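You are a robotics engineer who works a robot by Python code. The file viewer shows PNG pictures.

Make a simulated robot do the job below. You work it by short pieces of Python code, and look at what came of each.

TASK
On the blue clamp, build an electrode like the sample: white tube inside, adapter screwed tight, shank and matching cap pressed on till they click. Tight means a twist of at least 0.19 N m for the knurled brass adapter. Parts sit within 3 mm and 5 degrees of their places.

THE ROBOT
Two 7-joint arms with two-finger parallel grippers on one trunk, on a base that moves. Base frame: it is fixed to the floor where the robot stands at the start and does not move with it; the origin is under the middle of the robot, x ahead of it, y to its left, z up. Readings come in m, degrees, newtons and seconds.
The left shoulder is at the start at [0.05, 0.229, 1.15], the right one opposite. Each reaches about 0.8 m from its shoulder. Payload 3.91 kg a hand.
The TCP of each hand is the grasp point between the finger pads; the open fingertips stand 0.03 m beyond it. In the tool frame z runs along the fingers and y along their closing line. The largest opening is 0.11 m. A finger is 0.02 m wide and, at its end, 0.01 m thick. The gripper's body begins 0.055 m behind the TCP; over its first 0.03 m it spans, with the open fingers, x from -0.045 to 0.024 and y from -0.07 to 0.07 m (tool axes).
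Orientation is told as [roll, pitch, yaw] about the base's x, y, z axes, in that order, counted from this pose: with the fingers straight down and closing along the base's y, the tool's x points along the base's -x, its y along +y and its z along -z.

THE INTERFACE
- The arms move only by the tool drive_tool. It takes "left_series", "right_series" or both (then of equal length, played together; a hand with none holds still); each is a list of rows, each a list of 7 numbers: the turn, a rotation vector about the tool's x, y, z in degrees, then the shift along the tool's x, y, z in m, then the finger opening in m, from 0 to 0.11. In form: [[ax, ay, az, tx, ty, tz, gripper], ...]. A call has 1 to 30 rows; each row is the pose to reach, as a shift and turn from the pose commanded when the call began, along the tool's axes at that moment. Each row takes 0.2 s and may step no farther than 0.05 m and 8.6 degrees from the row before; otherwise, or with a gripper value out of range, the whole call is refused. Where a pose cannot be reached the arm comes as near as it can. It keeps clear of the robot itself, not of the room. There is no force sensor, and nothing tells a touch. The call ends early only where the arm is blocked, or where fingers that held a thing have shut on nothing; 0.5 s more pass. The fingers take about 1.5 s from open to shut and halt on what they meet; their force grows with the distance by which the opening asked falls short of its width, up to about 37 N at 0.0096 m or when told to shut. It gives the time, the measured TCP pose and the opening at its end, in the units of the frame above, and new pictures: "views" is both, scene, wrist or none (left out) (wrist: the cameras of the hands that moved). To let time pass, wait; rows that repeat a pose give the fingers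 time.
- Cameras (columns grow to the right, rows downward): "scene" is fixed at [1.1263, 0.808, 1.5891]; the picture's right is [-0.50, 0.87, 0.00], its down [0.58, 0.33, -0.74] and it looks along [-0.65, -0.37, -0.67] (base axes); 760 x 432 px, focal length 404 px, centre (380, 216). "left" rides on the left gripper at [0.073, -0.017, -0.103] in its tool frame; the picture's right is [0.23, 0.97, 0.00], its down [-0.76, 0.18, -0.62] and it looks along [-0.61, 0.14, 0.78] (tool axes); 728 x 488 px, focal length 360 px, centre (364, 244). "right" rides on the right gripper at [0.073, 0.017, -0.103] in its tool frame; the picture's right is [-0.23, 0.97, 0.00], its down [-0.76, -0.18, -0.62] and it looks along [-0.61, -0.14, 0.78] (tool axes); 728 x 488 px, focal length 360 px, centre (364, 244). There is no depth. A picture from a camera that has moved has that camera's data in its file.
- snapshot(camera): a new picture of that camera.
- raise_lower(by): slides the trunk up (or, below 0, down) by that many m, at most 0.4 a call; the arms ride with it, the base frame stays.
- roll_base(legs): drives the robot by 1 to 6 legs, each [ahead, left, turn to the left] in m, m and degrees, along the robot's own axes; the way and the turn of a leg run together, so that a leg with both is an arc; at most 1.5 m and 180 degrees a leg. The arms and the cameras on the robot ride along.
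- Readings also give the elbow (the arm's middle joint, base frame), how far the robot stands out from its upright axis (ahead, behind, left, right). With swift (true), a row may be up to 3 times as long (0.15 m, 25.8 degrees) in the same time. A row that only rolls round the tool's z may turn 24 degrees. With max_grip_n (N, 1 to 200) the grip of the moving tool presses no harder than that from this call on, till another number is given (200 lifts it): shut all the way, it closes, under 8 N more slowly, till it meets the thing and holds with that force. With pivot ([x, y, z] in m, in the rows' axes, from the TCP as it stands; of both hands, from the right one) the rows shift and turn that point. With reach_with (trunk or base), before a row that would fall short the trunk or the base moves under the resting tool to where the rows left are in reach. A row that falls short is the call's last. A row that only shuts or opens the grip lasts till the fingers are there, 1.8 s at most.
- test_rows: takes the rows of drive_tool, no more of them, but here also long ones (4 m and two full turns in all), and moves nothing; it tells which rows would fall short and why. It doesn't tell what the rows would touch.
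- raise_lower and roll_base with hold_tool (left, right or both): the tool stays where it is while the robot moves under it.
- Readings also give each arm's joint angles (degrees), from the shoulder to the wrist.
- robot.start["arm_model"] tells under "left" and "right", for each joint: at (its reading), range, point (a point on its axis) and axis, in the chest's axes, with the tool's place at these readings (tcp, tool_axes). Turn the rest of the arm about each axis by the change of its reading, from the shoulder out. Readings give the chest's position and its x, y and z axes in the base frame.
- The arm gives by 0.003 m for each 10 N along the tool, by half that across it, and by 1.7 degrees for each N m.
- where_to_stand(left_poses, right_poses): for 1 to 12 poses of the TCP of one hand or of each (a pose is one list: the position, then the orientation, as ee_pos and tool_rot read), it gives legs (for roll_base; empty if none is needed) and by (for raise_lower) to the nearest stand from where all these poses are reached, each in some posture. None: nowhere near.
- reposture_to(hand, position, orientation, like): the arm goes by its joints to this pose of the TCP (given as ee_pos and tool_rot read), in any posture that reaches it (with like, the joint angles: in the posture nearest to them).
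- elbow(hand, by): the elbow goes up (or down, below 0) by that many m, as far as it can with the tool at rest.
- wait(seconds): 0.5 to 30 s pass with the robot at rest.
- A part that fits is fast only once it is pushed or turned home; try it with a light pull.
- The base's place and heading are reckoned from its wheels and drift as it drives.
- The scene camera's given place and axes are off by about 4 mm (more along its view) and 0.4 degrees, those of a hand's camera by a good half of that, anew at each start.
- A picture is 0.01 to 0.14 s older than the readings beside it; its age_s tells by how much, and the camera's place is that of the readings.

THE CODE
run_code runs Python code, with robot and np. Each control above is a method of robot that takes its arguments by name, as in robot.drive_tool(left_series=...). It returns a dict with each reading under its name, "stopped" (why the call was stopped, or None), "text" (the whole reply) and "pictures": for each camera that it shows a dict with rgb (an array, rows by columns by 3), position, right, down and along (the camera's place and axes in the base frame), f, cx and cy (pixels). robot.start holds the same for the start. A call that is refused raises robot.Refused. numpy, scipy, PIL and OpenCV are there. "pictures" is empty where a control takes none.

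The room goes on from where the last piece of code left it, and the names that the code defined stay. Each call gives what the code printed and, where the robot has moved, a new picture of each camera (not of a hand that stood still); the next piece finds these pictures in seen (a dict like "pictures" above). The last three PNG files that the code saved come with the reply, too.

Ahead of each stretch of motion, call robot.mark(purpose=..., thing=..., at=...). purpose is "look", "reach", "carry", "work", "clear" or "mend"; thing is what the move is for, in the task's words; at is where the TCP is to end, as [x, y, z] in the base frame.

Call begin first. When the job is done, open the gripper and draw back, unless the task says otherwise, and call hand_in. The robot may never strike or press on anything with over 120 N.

Request:
begin()

```text
The code runs in /workdir/runs/start0.
time: 0.0
left_ee_pos: [0.2907, 0.4237, 1.1941]
left_tool_rot: [0.1, -0.1, 0.1]
left_width: 0.1101
left_joint angles: [21.6, 120.2, 2.7, 108.6, 126.0, -103.5, 17.9]
left_elbow: [0.0104, 0.4946, 1.3024]
right_ee_pos: [0.284, 0.0557, 1.2144]
right_tool_rot: [-0.1, -0.1, 0.0]
right_width: 0.1099
right_joint angles: [114.7, 1.2, -65.1, 93.4, -61.8, 111.4, -76.9]
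right_elbow: [0.3286, -0.2169, 1.2862]
trunk travel left (down, up): [-0.37, 0.133]
robot x, y, heading: [-0.0026, 0.0004, -0.2]
stands out: [0.393, 0.295, 0.566, 0.295]
chest position: [-0.0009, 0.0006, 1.1501]
chest axes: [[1.0, 0.0, 0.0], [0.0, 1.0, 0.0], [0.0, 0.0, 1.0]]
at 0 s; pictures: scene, right, left
```

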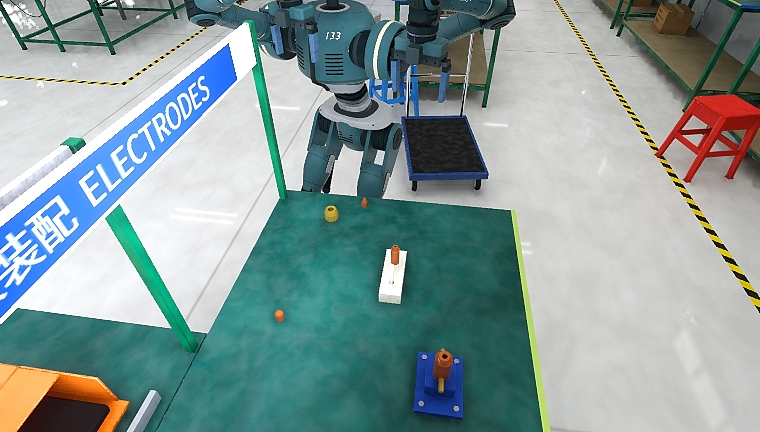

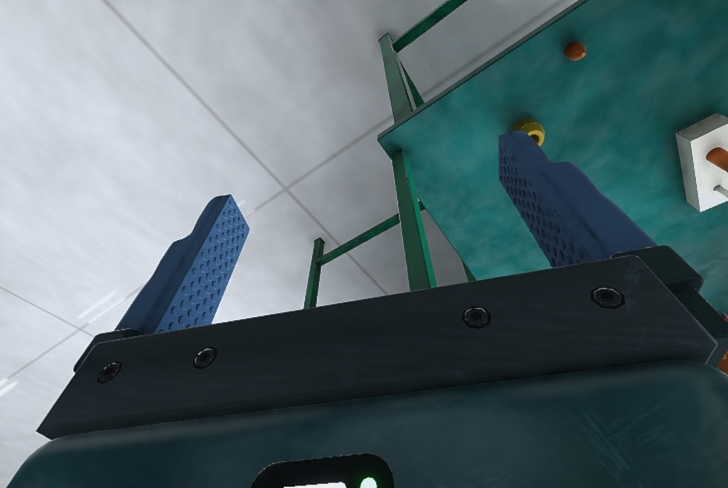

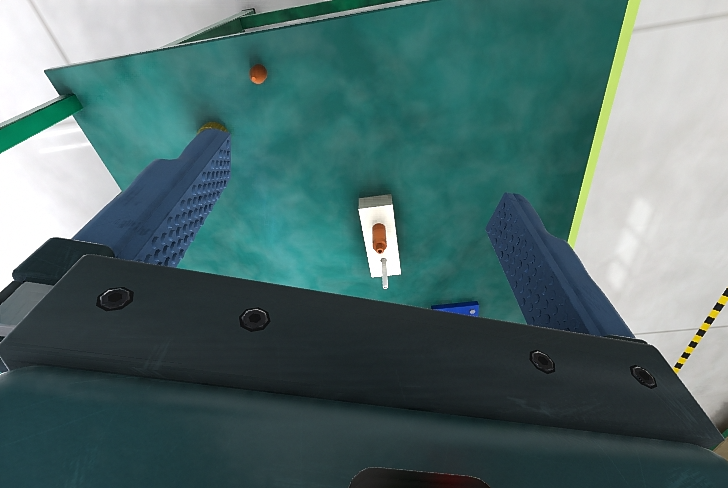

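```python
from PIL import Image
import cv2, json
S=robot.start
print(S.keys())
print(S['text'])
print(S['arm_model'])
for k,p in S['pictures'].items():
    print(k,{a:b for a,b in p.items() if a!='rgb'})
def crop(p,box,s,name):
    im=Image.fromarray(np.asarray(p['rgb']).astype(np.uint8)).crop(box)
    im=im.resize((im.width*s,im.height*s),Image.BICUBIC); im.save(name)
crop(S['pictures']['scene'],(250,180,530,432),4,'a.png')
crop(S['pictures']['scene'],(400,335,480,425),10,'b.png')
crop(S['pictures']['left'],(330,180,500,330),6,'c.png')
```

```text
dict_keys(['stopped', 'text', 'time', 'left_ee_pos', 'left_tool_rot', 'left_width', 'left_joint angles', 'left_elbow', 'right_ee_pos', 'right_tool_rot', 'right_width', 'right_joint angles', 'right_elbow', 'trunk travel left (down, up)', 'robot x, y, heading', 'stands out', 'chest position', 'chest axes', 'pictures', 'arm_model'])
time: 0.0
left_ee_pos: [0.2907, 0.4237, 1.1941]
left_tool_rot: [0.1, -0.1, 0.1]
left_width: 0.1101
left_joint angles: [21.6, 120.2, 2.7, 108.6, 126.0, -103.5, 17.9]
left_elbow: [0.0104, 0.4946, 1.3024]
right_ee_pos: [0.284, 0.0557, 1.2144]
right_tool_rot: [-0.1, -0.1, 0.0]
right_width: 0.1099
right_joint angles: [114.7, 1.2, -65.1, 93.4, -61.8, 111.4, -76.9]
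right_elbow: [0.3286, -0.2169, 1.2862]
trunk travel left (down, up): [-0.37, 0.133]
robot x, y, heading: [-0.0026, 0.0004, -0.2]
stands out: [0.393, 0.295, 0.566, 0.295]
chest position: [-0.0009, 0.0006, 1.1501]
chest axes: [[1.0, 0.0, 0.0], [0.0, 1.0, 0.0], [0.0, 0.0, 1.0]]
{'left': {'at': [21.57, 120.19, 2.68, 108.57, 125.96, -103.51, 17.87], 'range': [[-66.0, 170.0], [-23.0, 147.0], [-147.0, 147.0], [2.0, 144.0], [-164.0, 164.0], [-115.0, 115.0], [-172.0, 172.0]], 'point': [[0.05, 0.1646, 0.0], [0.05, 0.229, 0.0], [0.0328, 0.3094, 0.0435], [0.011, 0.4965, 0.1531], [0.1021, 0.4841, 0.1871], [0.2909, 0.4234, 0.235], [0.291, 0.4235, 0.18]], 'axis': [[0.0, -1.0, 0.0], [0.93, 0.0, 0.3677], [0.1849, -0.8643, -0.4677], [0.3609, 0.5024, -0.7857], [-0.9254, 0.2976, -0.2348], [-0.3057, -0.9521, -0.0019], [-0.0018, -0.0014, 1.0]], 'slides': [False, False, False, False, False, False, False], 'tcp': [0.2912, 0.4237, 0.045], 'tool_axes': [[-1.0, -0.0012, -0.0018], [-0.0012, 1.0, 0.0014], [0.0018, 0.0014, -1.0]]}, 'right': {'at': [114.66, 1.19, -65.13, 93.39, -61.82, 111.37, -76.86], 'range': [[-66.0, 170.0], [-23.0, 147.0], [-147.0, 147.0], [2.0, 144.0], [-164.0, 164.0], [-115.0, 115.0], [-172.0, 172.0]], 'point': [[0.05, -0.1646, 0.0], [0.05, -0.229, 0.0], [0.1345, -0.2309, 0.0388], [0.3285, -0.2173, 0.1371], [0.3261, -0.1296, 0.1809], [0.2829, 0.0553, 0.2554], [0.2829, 0.0554, 0.2004]], 'axis': [[0.0, -1.0, 0.0], [0.4173, 0.0, -0.9088], [0.9086, -0.0208, 0.4172], [-0.3866, -0.4205, 0.8208], [-0.2118, 0.9067, 0.3647], [-0.9738, -0.2276, 0.0002], [-0.0003, 0.0002, -1.0]], 'slides': [False, False, False, False, False, False, False], 'tcp': [0.2828, 0.0554, 0.0654], 'tool_axes': [[-1.0, -0.0002, 0.0003], [-0.0002, 1.0, 0.0002], [-0.0003, 0.0002, -1.0]]}}
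scene {'position': array([1.1263, 0.808 , 1.5891]), 'right': array([-0.4981,  0.8671,  0.    ]), 'down': array([ 0.5784,  0.3322, -0.745 ]), 'along': array([-0.646 , -0.3711, -0.6671]), 'f': 404.5, 'cx': 380.0, 'cy': 216.0, 'age_s': 0.023}
right {'position': array([0.2097, 0.0708, 1.3173]), 'right': array([0.2264, 0.974 , 0.0023]), 'down': array([ 0.7614, -0.1784,  0.6232]), 'along': array([ 0.6075, -0.1394, -0.782 ]), 'f': 360.3, 'cx': 364.0, 'cy': 244.0, 'age_s': 0.039}
left {'position': array([0.2186, 0.4066, 1.2973]), 'right': array([-0.2285,  0.9736,  0.0014]), 'down': array([0.7605, 0.1776, 0.6245]), 'along': array([ 0.6078,  0.1438, -0.781 ]), 'f': 360.3, 'cx': 364.0, 'cy': 244.0, 'age_s': 0.02}
at 0 s; pictures: a.png, b.png, c.png
```

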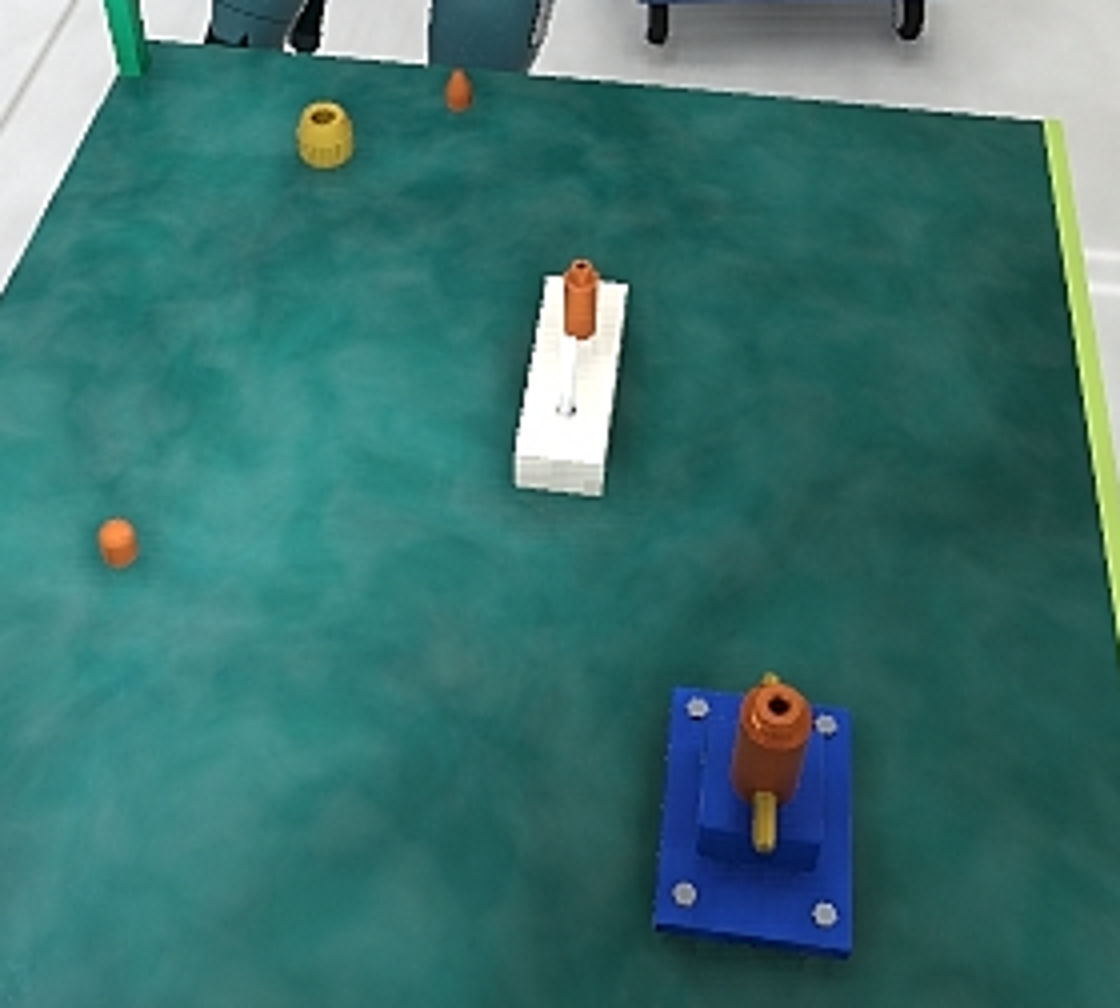

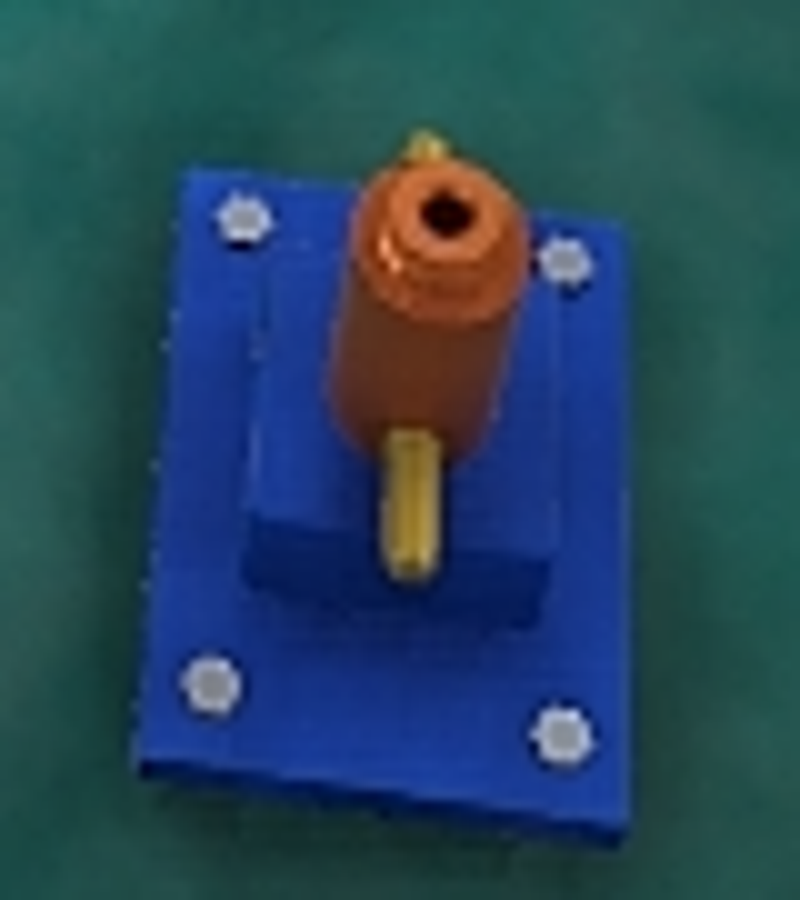

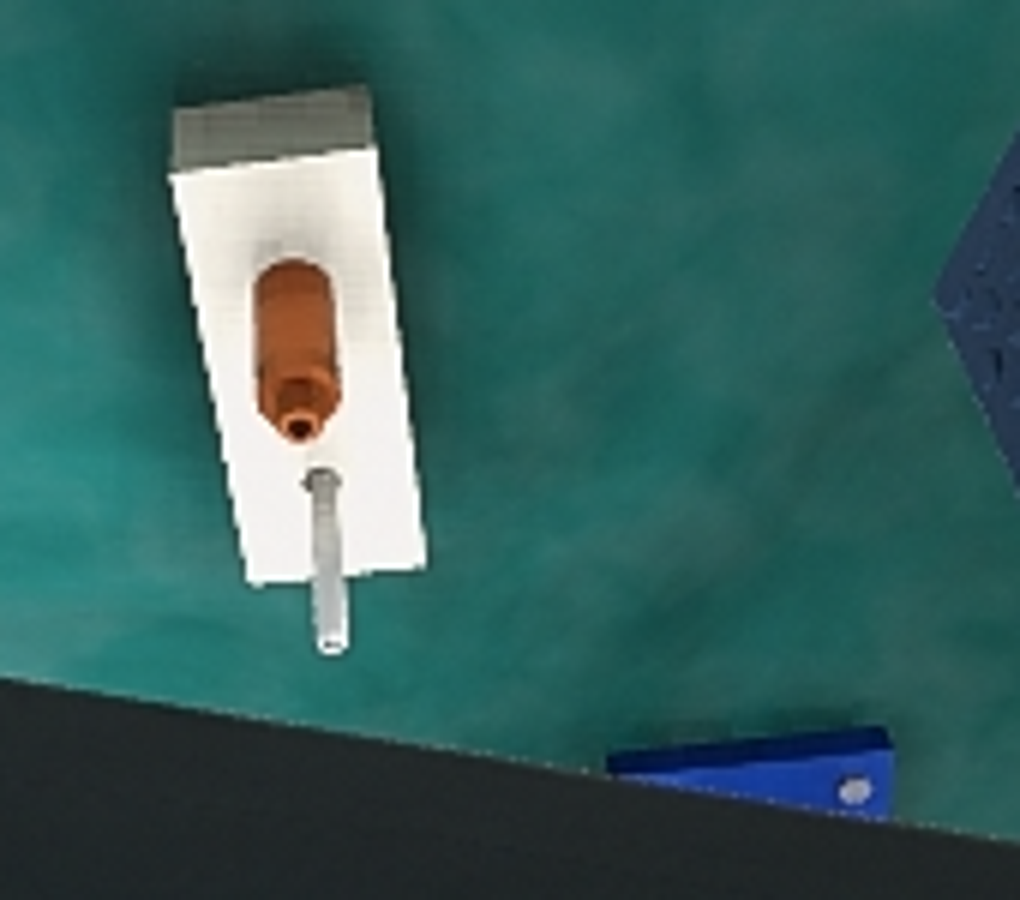

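```python
from scipy.spatial.transform import Rotation as Rot
np.set_printoptions(precision=4,suppress=True,linewidth=150)
def ray(p,u,v):
    d=np.array(p['along'])+np.array(p['right'])*(u-p['cx'])/p['f']+np.array(p['down'])*(v-p['cy'])/p['f']
    return np.array(p['position']),d/np.linalg.norm(d)
def tri(*rays):
    A=np.zeros((3,3));b=np.zeros(3)
    for o,d in rays:
        M=np.eye(3)-np.outer(d,d);A+=M;b+=M@o
    x=np.linalg.solve(A,b)
    return x,[float(np.linalg.norm(np.cross(x-o,d))) for o,d in rays]
def onz(p,u,v,z):
    o,d=ray(p,u,v);return o+d*(z-o[2])/d[2]
def proj(p,X):
    d=np.array(X)-p['position'];z=d@p['along']
    return np.array([p['cx']+p['f']*(d@p['right'])/z,p['cy']+p['f']*(d@p['down'])/z]).T
sc,L0,R0=[S['pictures'][k] for k in('scene','left','right')]
print('shank top',tri(ray(sc,250+581/4,180+266/4),ray(L0,330+299/6,180+427/6)))
print('tube hole',tri(ray(sc,250+566/4,180+411/4),ray(L0,330+322/6,180+480/6)))
print('capA',tri(ray(sc,364.5,203),ray(L0,258.5,74),ray(R0,575,50)))
print('adapter',tri(ray(sc,331,213),ray(R0,530,131)))
print('bolt',tri(ray(sc,456.5,361),ray(L0,330+855/6,180+790/6)))
print('block corner',tri(ray(sc,250+628/4,180+284/4),ray(L0,330+376/6,180+147/6)))
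print('block corner',tri(ray(sc,250+604/4,180+461/4),ray(L0,330+426/6,180+567/6)))
print('table corner',tri(ray(R0,378,137),ray(L0,45,70)))
crop(R0,(480,0,728,400),3,'a.png')
crop(L0,(180,40,300,160),8,'b.png')
crop(sc,(0,0,760,432),2,'c.png')
```

```text
shank top (array([0.5348, 0.5071, 0.8995]), [0.0022850765153771, 0.0022850765153771234])
tube hole (array([0.5953, 0.5314, 0.8452]), [0.002090999178988366, 0.002090999178988235])
capA (array([0.3566, 0.3082, 0.8199]), [0.004156919323056383, 0.0024269366506853695, 0.0023619330682795384])
adapter (array([0.4468, 0.2553, 0.8264]), [0.0011149747696397878, 0.0011149747696397674])
bolt (array([0.6955, 0.7363, 0.8332]), [0.0005932810587382009, 0.0005932810587382493])
block corner (array([0.4872, 0.5163, 0.8449]), [0.002476558877095521, 0.0024765588770957075])
block corner (array([0.618 , 0.5682, 0.8481]), [0.002079933803112298, 0.002079933803112109])
table corner (array([0.4162, 0.0453, 0.8096]), [0.0015333049021288097, 0.0015333049021289036])
at 0 s; pictures: a.png, b.png, c.png
```

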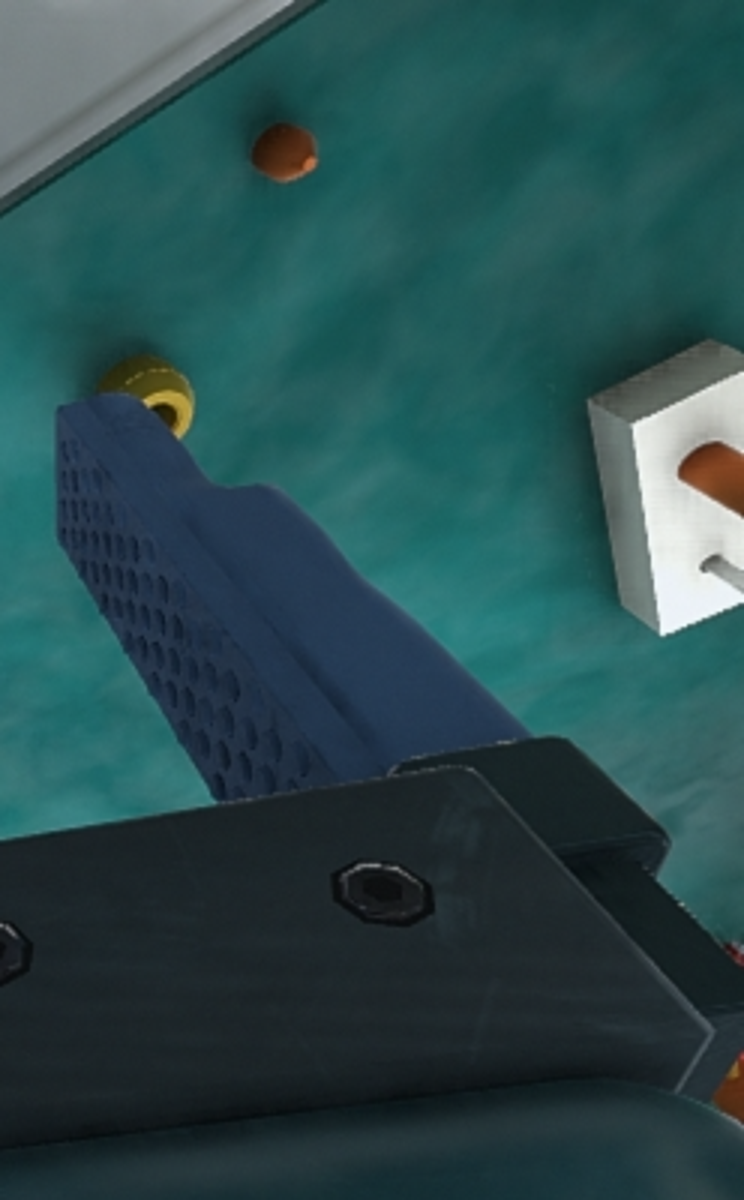

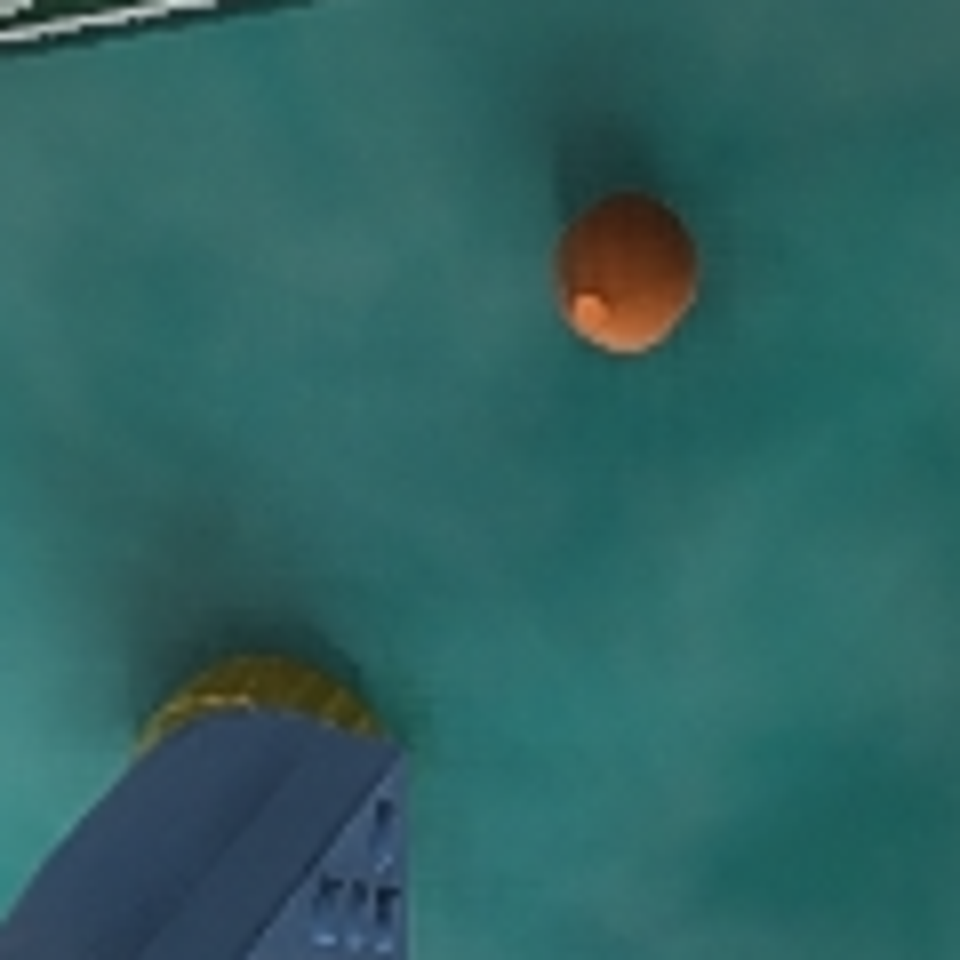

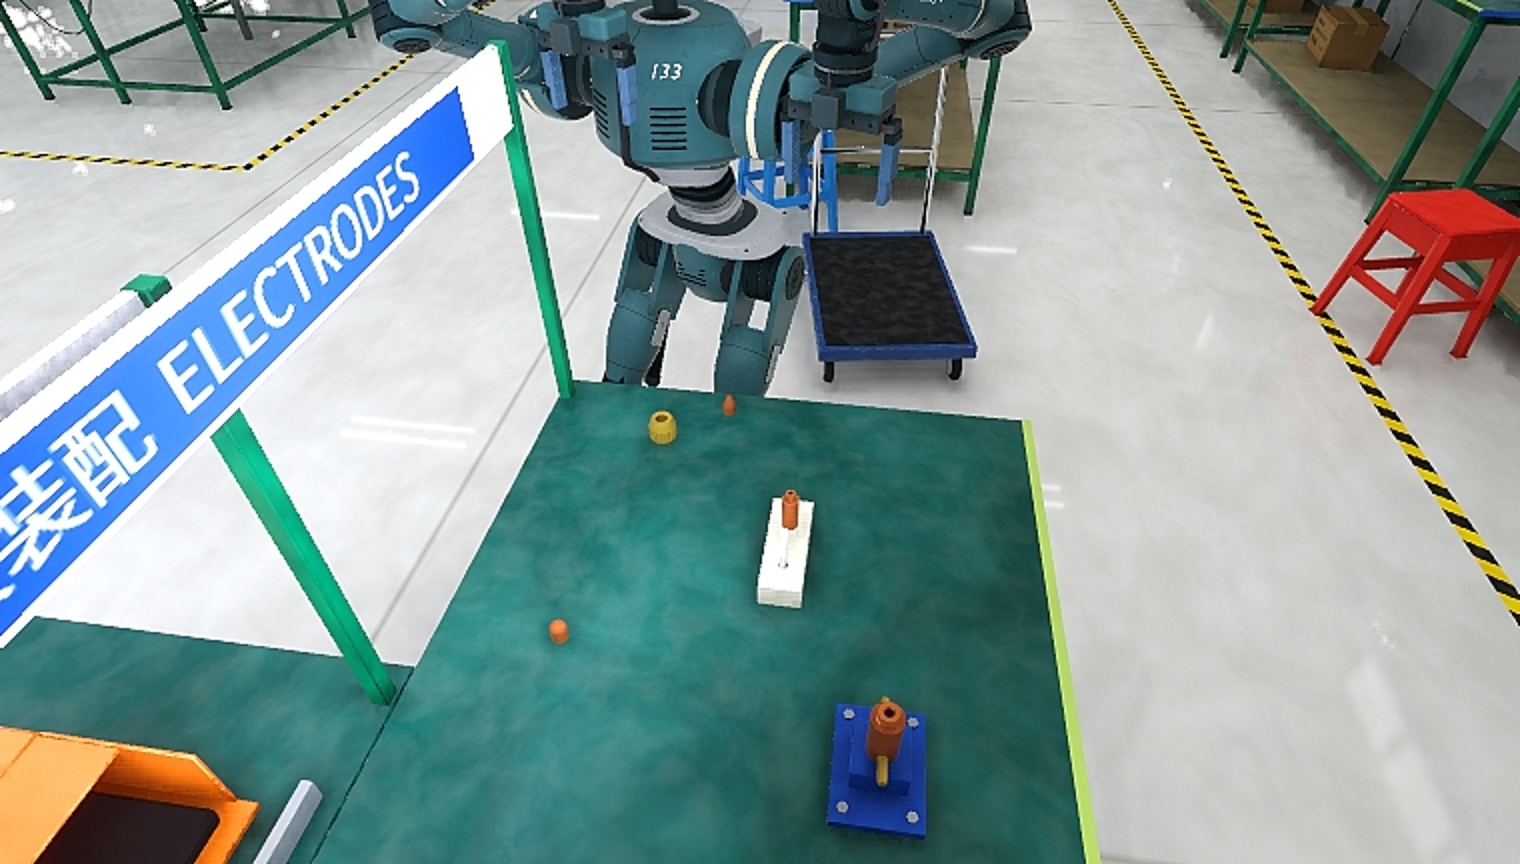

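```python
zt=0.812
for n,(u,v,z) in dict(tcornerFront=(515,210,zt),tfrontNear=(550,431,zt),post1=(283,199,zt),post2=(192,351,zt),backedge=(156,431,zt),capB=(279.5,318,zt),capA=(364.5,206,zt),adapter=(331.5,218,zt),
   cl1=(418.5,352,.822),cl2=(463,357.5,.822),cl3=(462.5,417.5,.822),cl4=(413.5,410.5,.822),holdertop=(444.5,356.2,.93),
   cart1=(414,190,0),cart2=(478,189,0),cartc1=(409,177,.16),cartc2=(488,175,.16),cartc3=(402,117,.16),cartc4=(466,116,.16),stool1=(657,156,0),stool2=(687,181,0),stool3=(731,178,0),bench=(484,107,0),bottom0=(380,431,zt)).items():
    print(n,onz(sc,u,v,z))
print('Ltable', onz(L0,45,70,zt),onz(L0,430,0,zt),onz(L0,640,0,zt),onz(L0,575,245,zt))
print('orange in R', onz(R0,724,360,zt),onz(R0,724,360,.9),ray(R0,724,360))
# top-down
def topdown(p,z,x0,x1,y0,y1,res):
    xs=np.arange(x1,x0,-res);ys=np.arange(y1,y0,-res)
    X,Y=np.meshgrid(xs,ys,indexing='ij')
    P=np.stack([X,Y,np.full_like(X,z)],-1).reshape(-1,3)
    uv=proj(p,P).reshape(X.shape+(2,)).astype(np.float32)
    uv[((P-p['position'])@p['along']<0).reshape(X.shape)]=-10
    return cv2.remap(np.asarray(p['rgb']).astype(np.uint8),uv[...,0],uv[...,1],cv2.INTER_LINEAR)
Image.fromarray(topdown(sc,zt,0,1.3,-0.2,1.2,0.0015)).save('a.png')
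Image.fromarray(topdown(sc,0,-2,1.3,-1,2.5,0.004)).save('b.png')
crop(R0,(690,290,728,400),8,'c.png')
```

```text
tcornerFront [0.154  0.7054 0.812 ]
tfrontNear [0.7258 0.9322 0.812 ]
post1 [0.453  0.0832 0.812 ]
post2 [0.9384 0.2452 0.812 ]
backedge [1.0804 0.3148 0.812 ]
capB [0.7842 0.351  0.812 ]
capA [0.3581 0.3138 0.812 ]
adapter [0.4504 0.2595 0.812 ]
cl1 [0.7092 0.6601 0.822 ]
cl2 [0.6749 0.7444 0.822 ]
cl3 [0.7868 0.7867 0.822 ]
cl4 [0.8202 0.7036 0.822 ]
holdertop [0.7524 0.7242 0.93  ]
cart1 [-0.7344 -0.0121  0.    ]
cart2 [-0.9465  0.3365  0.    ]
cartc1 [-0.6442 -0.0106  0.16  ]
cartc2 [-0.8971  0.3895  0.16  ]
cartc3 [-1.2753 -0.3867  0.16  ]
cartc4 [-1.5219  0.0123  0.16  ]
stool1 [-1.9369  1.3031  0.    ]
stool2 [-1.706  1.489  0.   ]
stool3 [-1.8878  1.7397  0.    ]
bench [-2.0425 -0.0019  0.    ]
bottom0 [0.8788 0.6658 0.812 ]
Ltable [0.4169 0.0466 0.812 ] [0.2391 0.488  0.812 ] [0.1854 0.717  0.812 ] [0.5154 0.852  0.812 ]
orange in R [1.1511 0.7483 0.812 ] [0.9872 0.6303 0.9   ] (array([0.2097, 0.0708, 1.3173]), array([ 0.7441,  0.5355, -0.3994]))
at 0 s; pictures: a.png, b.png, c.png
```

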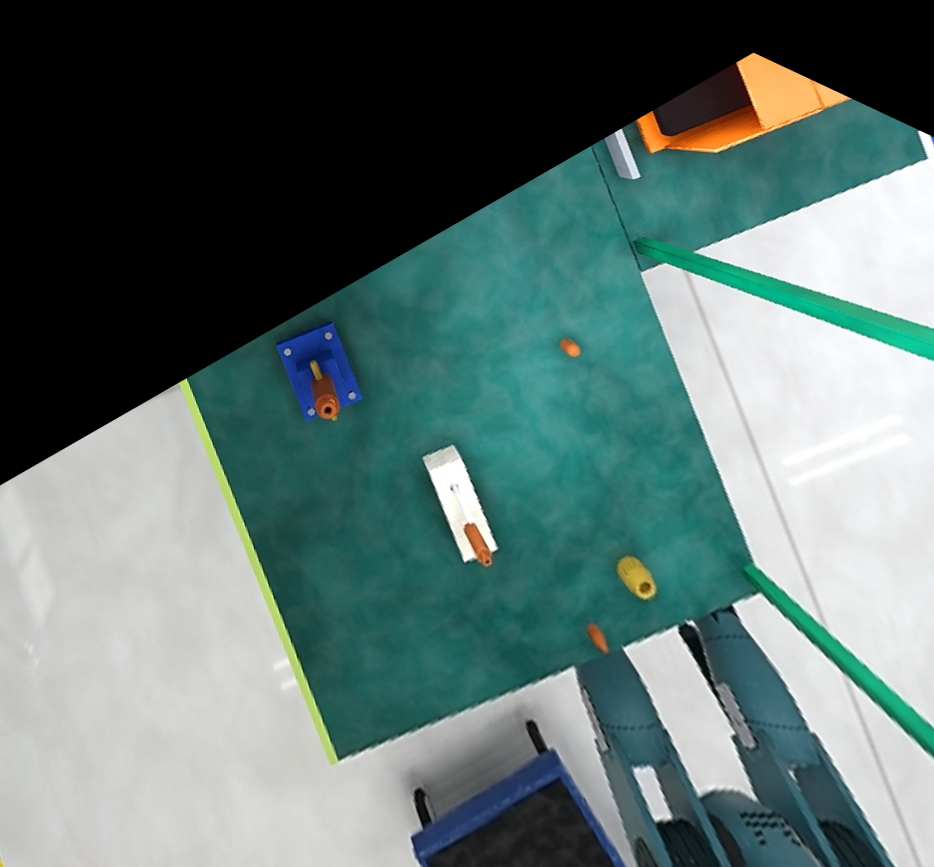

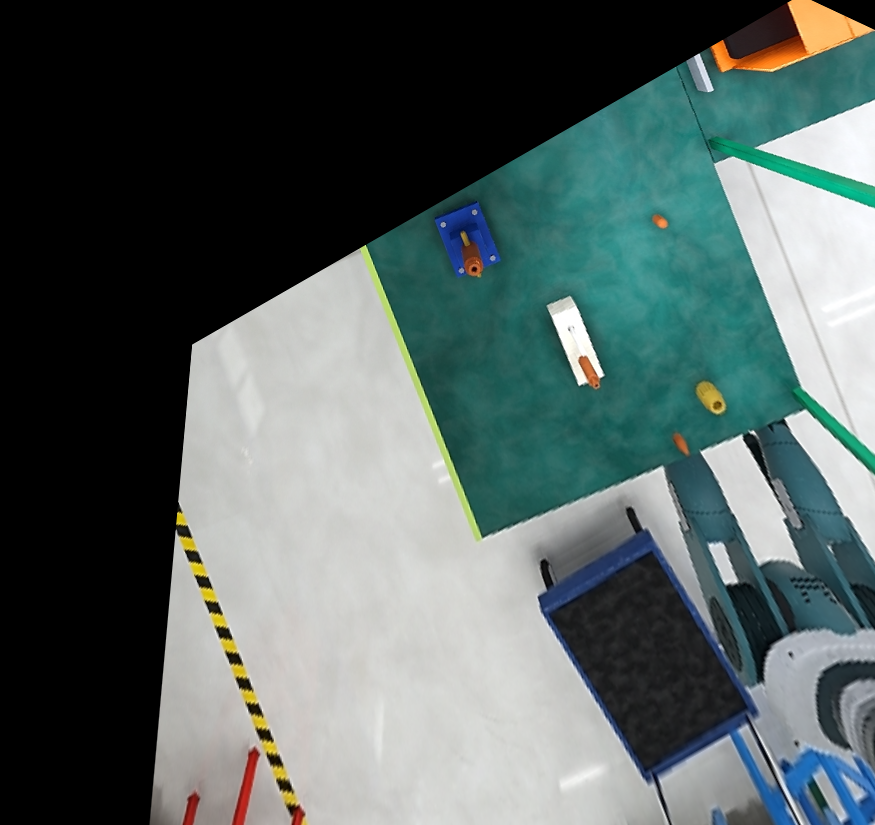

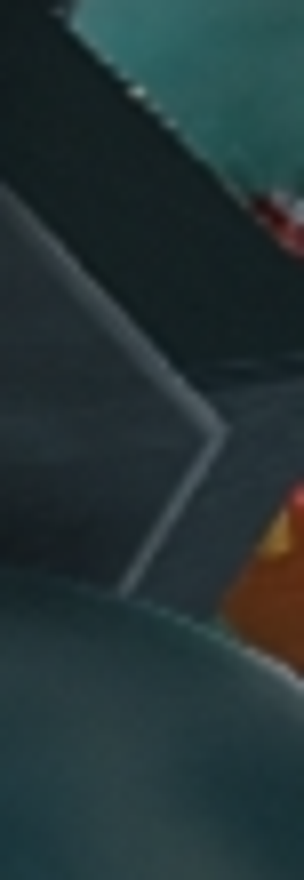

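```python
from PIL import ImageDraw
from scipy.spatial.transform import Slerp
from scipy.optimize import least_squares
RD=np.diag([-1.,1,-1])
def Rof(rpy): return Rot.from_euler('xyz',rpy,degrees=True).as_matrix()@RD
def rpyof(R): return Rot.from_matrix(R@RD).as_euler('xyz',degrees=True)
def camR(p): return np.stack([p['right'],p['down'],p['along']],1)
for h in('left','right'):
    p=S['pictures'][h];m=S['arm_model'][h]
    R=Rof(S[h+'_tool_rot']);t=np.array(S[h+'_ee_pos'])
    print(h,R.T@(p['position']-t)); print((R.T@camR(p)).T)
    Rm=np.array(m['tool_axes']).T
    print((Rm.T@camR(p)).T)
def show(p,box,s,name,pts=(),lines=(),gain=1.0,grid=0):
    a=np.clip(np.asarray(p['rgb']).astype(float)*gain,0,255).astype(np.uint8)
    box=[int(round(b)) for b in box]
    im=Image.fromarray(a).crop(box); im=im.resize((im.width*s,im.height*s),Image.BICUBIC)
    d=ImageDraw.Draw(im)
    f=lambda q:((q[0]-box[0])*s,(q[1]-box[1])*s)
    for q in pts:
        x,y=f(q); d.line([x-5,y,x+5,y],fill=(255,0,255)); d.line([x,y-5,x,y+5],fill=(255,0,255))
    for l in lines:
        d.line([f(q) for q in l],fill=(255,0,255))
    if grid:
        for x in range(-(-box[0]//grid)*grid,box[2],grid): d.line([(x-box[0])*s,0,(x-box[0])*s,8],fill=(255,255,0)); d.text(((x-box[0])*s+2,8),str(x),fill=(255,255,0))
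        for y in range(-(-box[1]//grid)*grid,box[3],grid): d.line([0,(y-box[1])*s,8,(y-box[1])*s],fill=(255,255,0)); d.text((10,(y-box[1])*s-4),str(y),fill=(255,255,0))
    if name: im.save(name)
    return im
for h,n in(('left','a.png'),('right','b.png')):
    p=S['pictures'][h];R=Rof(S[h+'_tool_rot']);t=np.array(S[h+'_ee_pos'])
    ls=[proj(p,t+np.array([[.01,y,-.04],[.01,y,.03],[-.01,y,.03],[-.01,y,-.04]])@R.T) for y in(-.055,.055)]
    show(p,(120,100,620,350),3,n,lines=ls,gain=1.6)
for i in range(3):
    r=robot.snapshot(camera='left');print(r.keys(),r['pictures']['left']['position'],r['pictures']['left']['along'],np.std(r['pictures']['left']['rgb'].astype(float)-L0['rgb']))
```

```text
left [ 0.0719 -0.0168 -0.1034]
[[ 0.2268  0.974  -0.0001]
 [-0.7619  0.1774 -0.6229]
 [-0.6067  0.1414  0.7823]]
[[ 0.2273  0.9739 -0.0004]
 [-0.7618  0.1776 -0.6229]
 [-0.6066  0.142   0.7823]]
right [ 0.0741  0.0149 -0.1031]
[[-0.2264  0.974  -0.0036]
 [-0.7625 -0.1795 -0.6216]
 [-0.6061 -0.138   0.7833]]
[[-0.2266  0.974  -0.0022]
 [-0.7612 -0.1784 -0.6235]
 [-0.6077 -0.1397  0.7818]]
dict_keys(['stopped', 'text', 'taken', 'pictures']) [0.2186 0.4066 1.2973] [ 0.6078  0.1438 -0.781 ] 2.2496011553329205
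dict_keys(['stopped', 'text', 'taken', 'pictures']) [0.2186 0.4066 1.2973] [ 0.6078  0.1438 -0.781 ] 1.6292859806919615
dict_keys(['stopped', 'text', 'taken', 'pictures']) [0.2186 0.4066 1.2973] [ 0.6078  0.1438 -0.781 ] 2.4968594800062203
at 0 s; pictures: a.png, b.png
```

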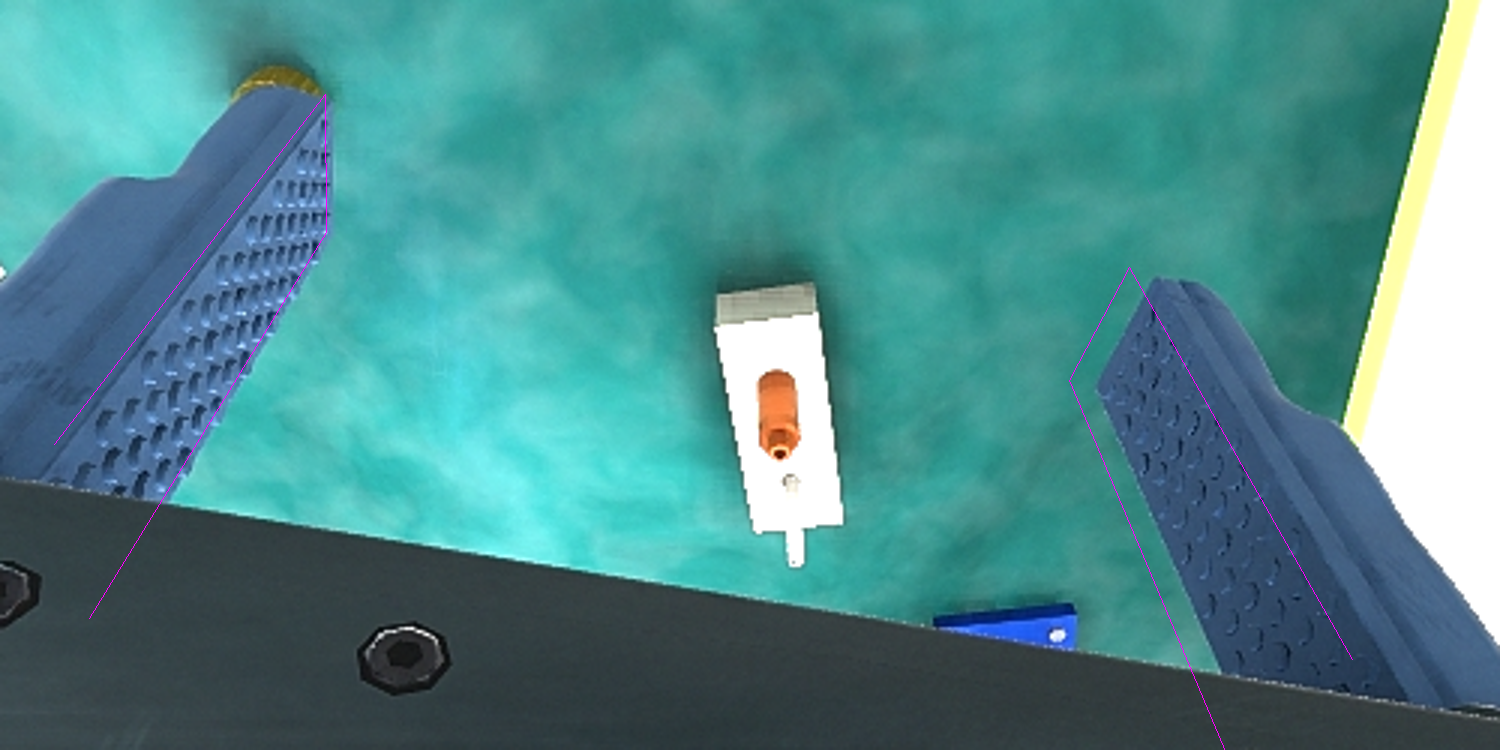

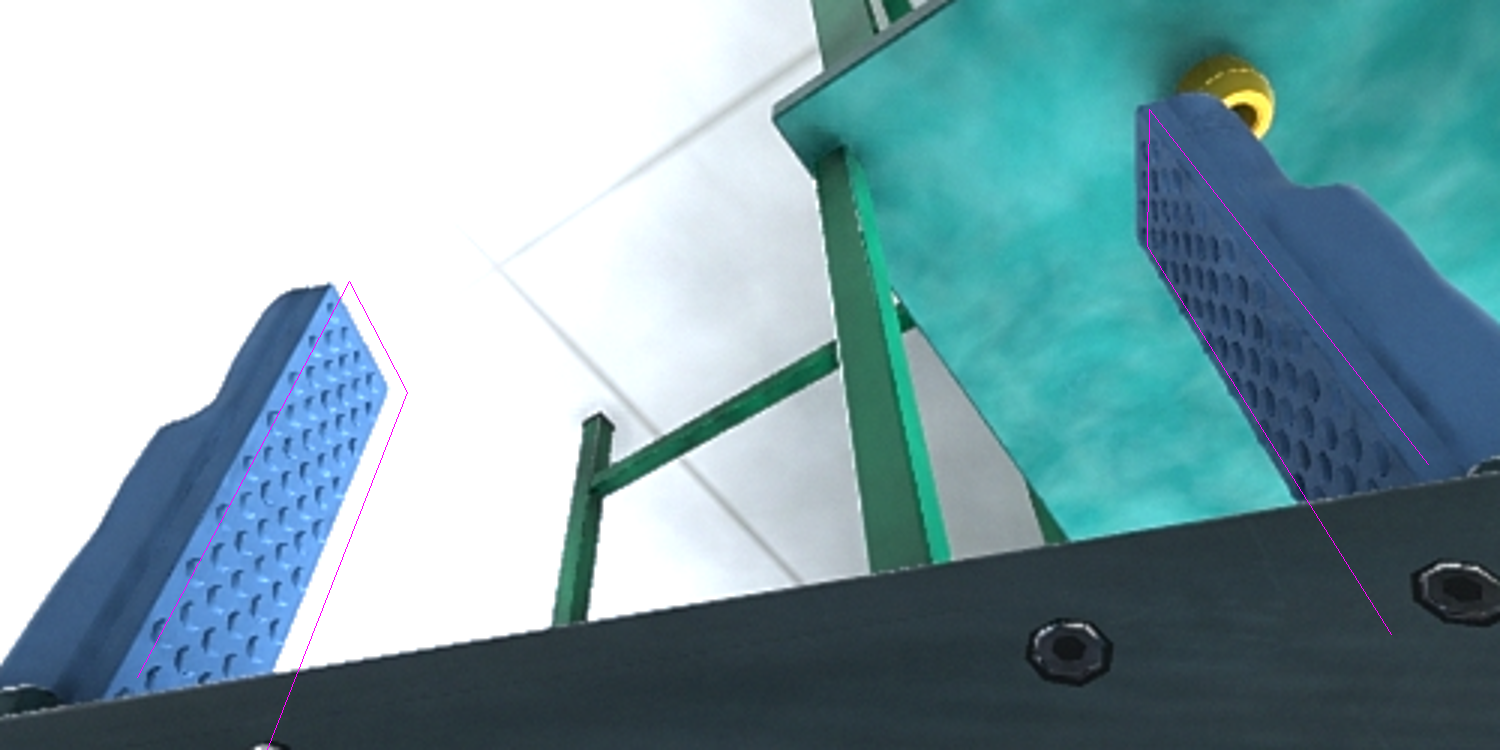

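```python
def avg(cam,n=6):
    ps=[robot.snapshot(camera=cam)['pictures'][cam] for i in range(n)]
    p=dict(ps[-1]);p['rgb']=np.mean([q['rgb'].astype(float) for q in ps],0);return p
La,Ra,Sa=avg('left'),avg('right'),avg('scene',10)
def tiles(p,cs,r,s,name,gain=1,cols=4,grid=5,**k):
    ims=[show(p,(int(c[0])-r,int(c[1])-r,int(c[0])+r,int(c[1])+r),s,None,gain=(c[2] if len(c)>2 else gain),grid=grid,**k) for c in cs]
    w=2*r*s;rows=-(-len(ims)//cols);o=Image.new('RGB',(w*min(cols,len(ims)),w*rows))
    for i,im in enumerate(ims):o.paste(im,(i%cols*w,i//cols*w))
    o.save(name)
tiles(La,[(230,135,2),(230,178,2),(505,194,2),(486,229,2),(115,299,3),(254,319,3),(542,361,3),(643,376,3)],20,8,'a.png',grid=10)
tiles(Ra,[(230,195,1.4),(249,228,1.4),(499,136,2),(499,180,2),(109,372,3),(205,357,3),(476,317,3),(607,297,3)],20,8,'b.png',grid=10)
```

```text
at 0 s; pictures: a.png, b.png
```

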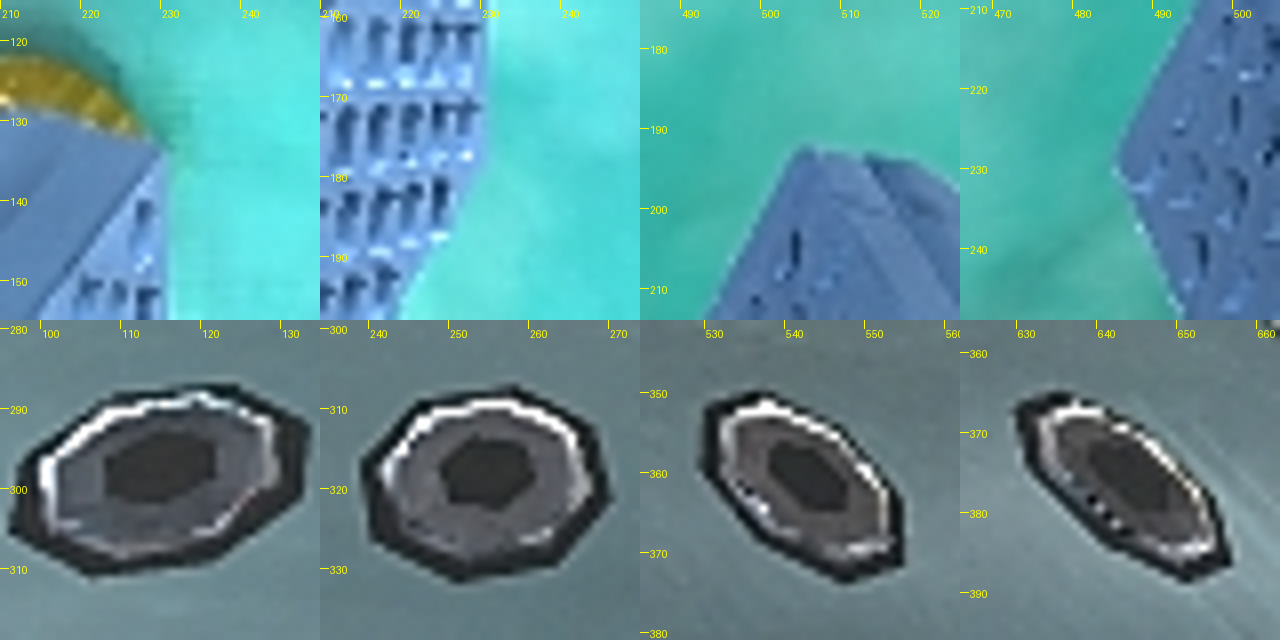

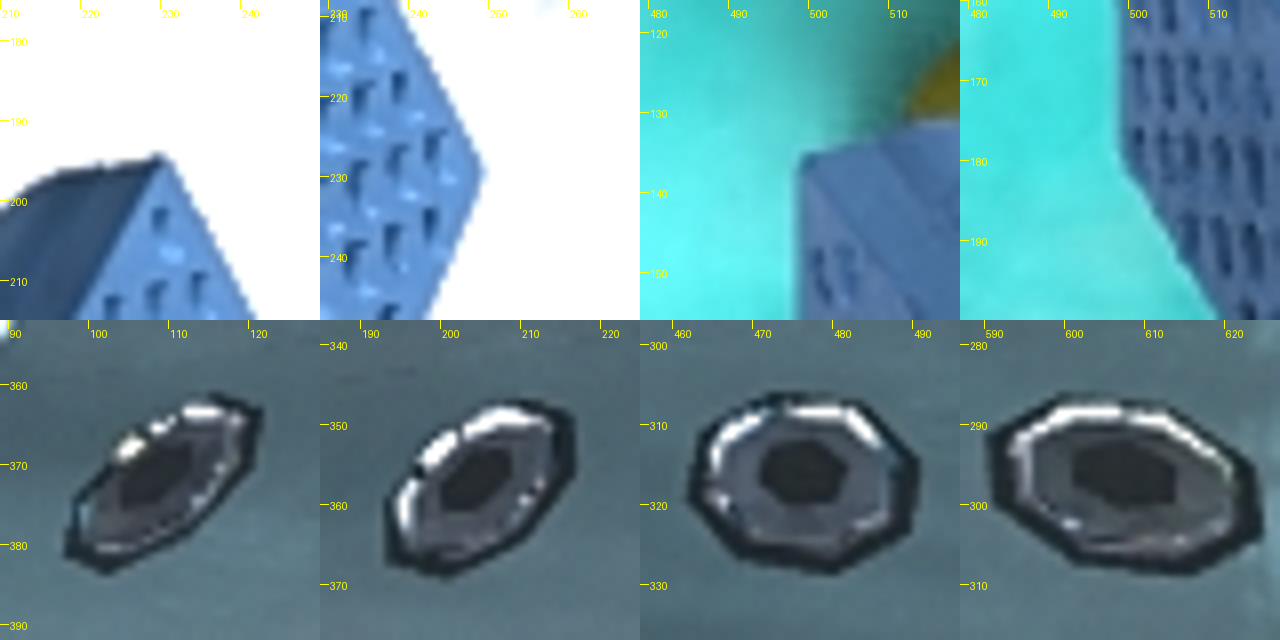

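```python
fobs={'left':np.array([(231,133.4),(231,179),(504.8,192),(485.2,229.3),(115,297.8),(254.9,318.1),(543,360.6),(643.9,375.5)]),
 'right':np.array([(230.3,193.7),(250,229.5),(498.6,135.2),(498.6,180),(108.4,371.6),(204.5,356.7),(476.4,315.9),(607.5,296.2)])}
CT0={'left':np.array([.073,-.017,-.103]),'right':np.array([.073,.017,-.103])}
CR0={h:Rot.from_matrix(np.array(S['arm_model'][h]['tool_axes'])@camR(S['pictures'][h])).as_matrix() for h in CT0}
F=360.3
def pj(c,R,X):
    d=(np.atleast_2d(X)-c)@R;return np.stack([364+F*d[:,0]/d[:,2],244+F*d[:,1]/d[:,2]],1)
def fpts(g):
    w,hx,zt_,xb,zb,y1,y2=g
    return np.array([[hx,-w,zt_],[-hx,-w,zt_],[hx,w,zt_],[-hx,w,zt_],[xb,-y2,zb],[xb,-y1,zb],[xb,y1,zb],[xb,y2,zb]])
g0=np.array([.055,.01,.03,.024,-.062,.025,.05]);gs=np.array([.0005,.0005,.001,.002,.02,.02,.02])
def fres(x):
    r=[]
    for i,h in enumerate(('left','right')):
        d=x[6*i:6*i+6]
        r+=list(((pj(CT0[h]+d[:3],Rot.from_rotvec(d[3:]).as_matrix()@CR0[h],fpts(x[12:19]))-fobs[h])/np.array([.4]*4+[.2]*4)[:,None]).ravel())
        r+=list(d[:3]/.0025)+list(d[3:]/np.radians(.25))
    return np.array(r+list((x[12:19]-g0)/gs))
s=least_squares(fres,np.r_[np.zeros(12),g0],x_scale=.001)
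print(s.x,s.cost);print(s.fun.round(1));print(np.sqrt(np.diag(np.linalg.inv(s.jac.T@s.jac))))
CT={h:CT0[h]+s.x[6*i:6*i+3] for i,h in enumerate(('left','right'))}
CR={h:Rot.from_rotvec(s.x[6*i+3:6*i+6]).as_matrix()@CR0[h] for i,h in enumerate(('left','right'))}
xcal=s.x.copy()
AM=S['arm_model']
def fk(h,q,full=False):
    m=AM[h];R=np.eye(3);t=np.zeros(3);pts=[]
    for i in range(7):
        a=np.array(m['axis'][i]);a=a/np.linalg.norm(a);p=np.array(m['point'][i]);pts.append(R@p+t)
        Ri=Rot.from_rotvec(a*np.radians(q[i]-m['at'][i])).as_matrix()
        t=R@(p-Ri@p)+t;R=R@Ri
    P=R@np.array(m['tcp'])+t;RR=R@np.array(m['tool_axes']).T
    return (P,RR,np.array(pts)) if full else (P,RR)
for h in AM:
    for e in(2,10,20,30,45):
        q=list(AM[h]['at']);q[3]=e;pts=fk(h,q,True)[2];print(h,e,np.linalg.norm(pts[5]-pts[1]))
th=np.arctan2(.9322-.7054,.7258-.154);U=np.array([np.cos(th),np.sin(th),0]);V=np.array([np.sin(th),-np.cos(th),0]);O=np.array([.154,.7054,0]);print(np.degrees(th))
def uv(X): return np.array([(X-O)@U,(X-O)@V,X[2]])
def xy(u,v,z): return O+u*U+v*V+np.array([0,0,z])
print(robot.where_to_stand(left_poses=[[.75,.724,.96,0,0,-68]],right_poses=[[.595,.531,.92,0,0,-68],[.75,.724,1.0,0,0,-68],[.535,.507,.9,0,0,-68]])['text'])
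print(robot.where_to_stand(right_poses=[[.357,.308,.845,0,0,-68]])['text'])
print(robot.where_to_stand(left_poses=[[.784,.351,.845,0,0,-68]])['text'])
print(robot.where_to_stand(left_poses=[[.75,.724,.96,0,0,-68]])['text'])
```

```text
[-0.0025 -0.0012  0.0023  0.0037  0.002   0.0028  0.0006  0.0004 -0.0001 -0.0008 -0.0025  0.0031  0.0553  0.0098  0.0297  0.0233 -0.0635  0.0251
  0.0457] 7.0078238813792675
[-0.5 -0.4 -0.6  0.1  0.6  0.2 -0.8 -0.1  0.5 -0.6 -0.3  0.7 -0.6  0.   0.6 -0.1 -1.  -0.5  0.9  0.8  0.5  0.6  0.4  0.1 -0.2  0.6 -0.8  0.2 -0.5
 -0.6  0.2 -1.2 -0.3  1.  -0.   0.2  0.3 -0.1  0.3  0.2 -0.  -0.2 -0.6  0.7  0.7 -0.5 -0.3 -0.4 -0.1  0.  -0.2]
[0.0006 0.0002 0.0011 0.0007 0.003  0.0009 0.0007 0.0002 0.0012 0.0008 0.003  0.001  0.0004 0.0001 0.0009 0.0004 0.001  0.0002 0.0004]
left 2 0.6106252723953582
left 10 0.6111844107740801
left 20 0.6076982319278786
left 30 0.5995883759915849
left 45 0.5788988484583032
right 2 0.610572124138296
right 10 0.6111339728693962
right 20 0.607651522068717
right 30 0.599545745365564
right 45 0.5788629261015535
21.63536530851927
legs: [[0.45, 0.975, 0.0], [0.0, 0.0, -60.0]]
by: 0.0
legs: [[0.075, 0.075, 0.0], [0.0, 0.0, 15.0]]
by: 0.0
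legs: [[0.525, -0.3, 0.0]]
by: 0.0
legs: [[0.375, 0.975, 0.0], [0.0, 0.0, -60.0]]
by: 0.0
at 0 s; pictures: scene
```

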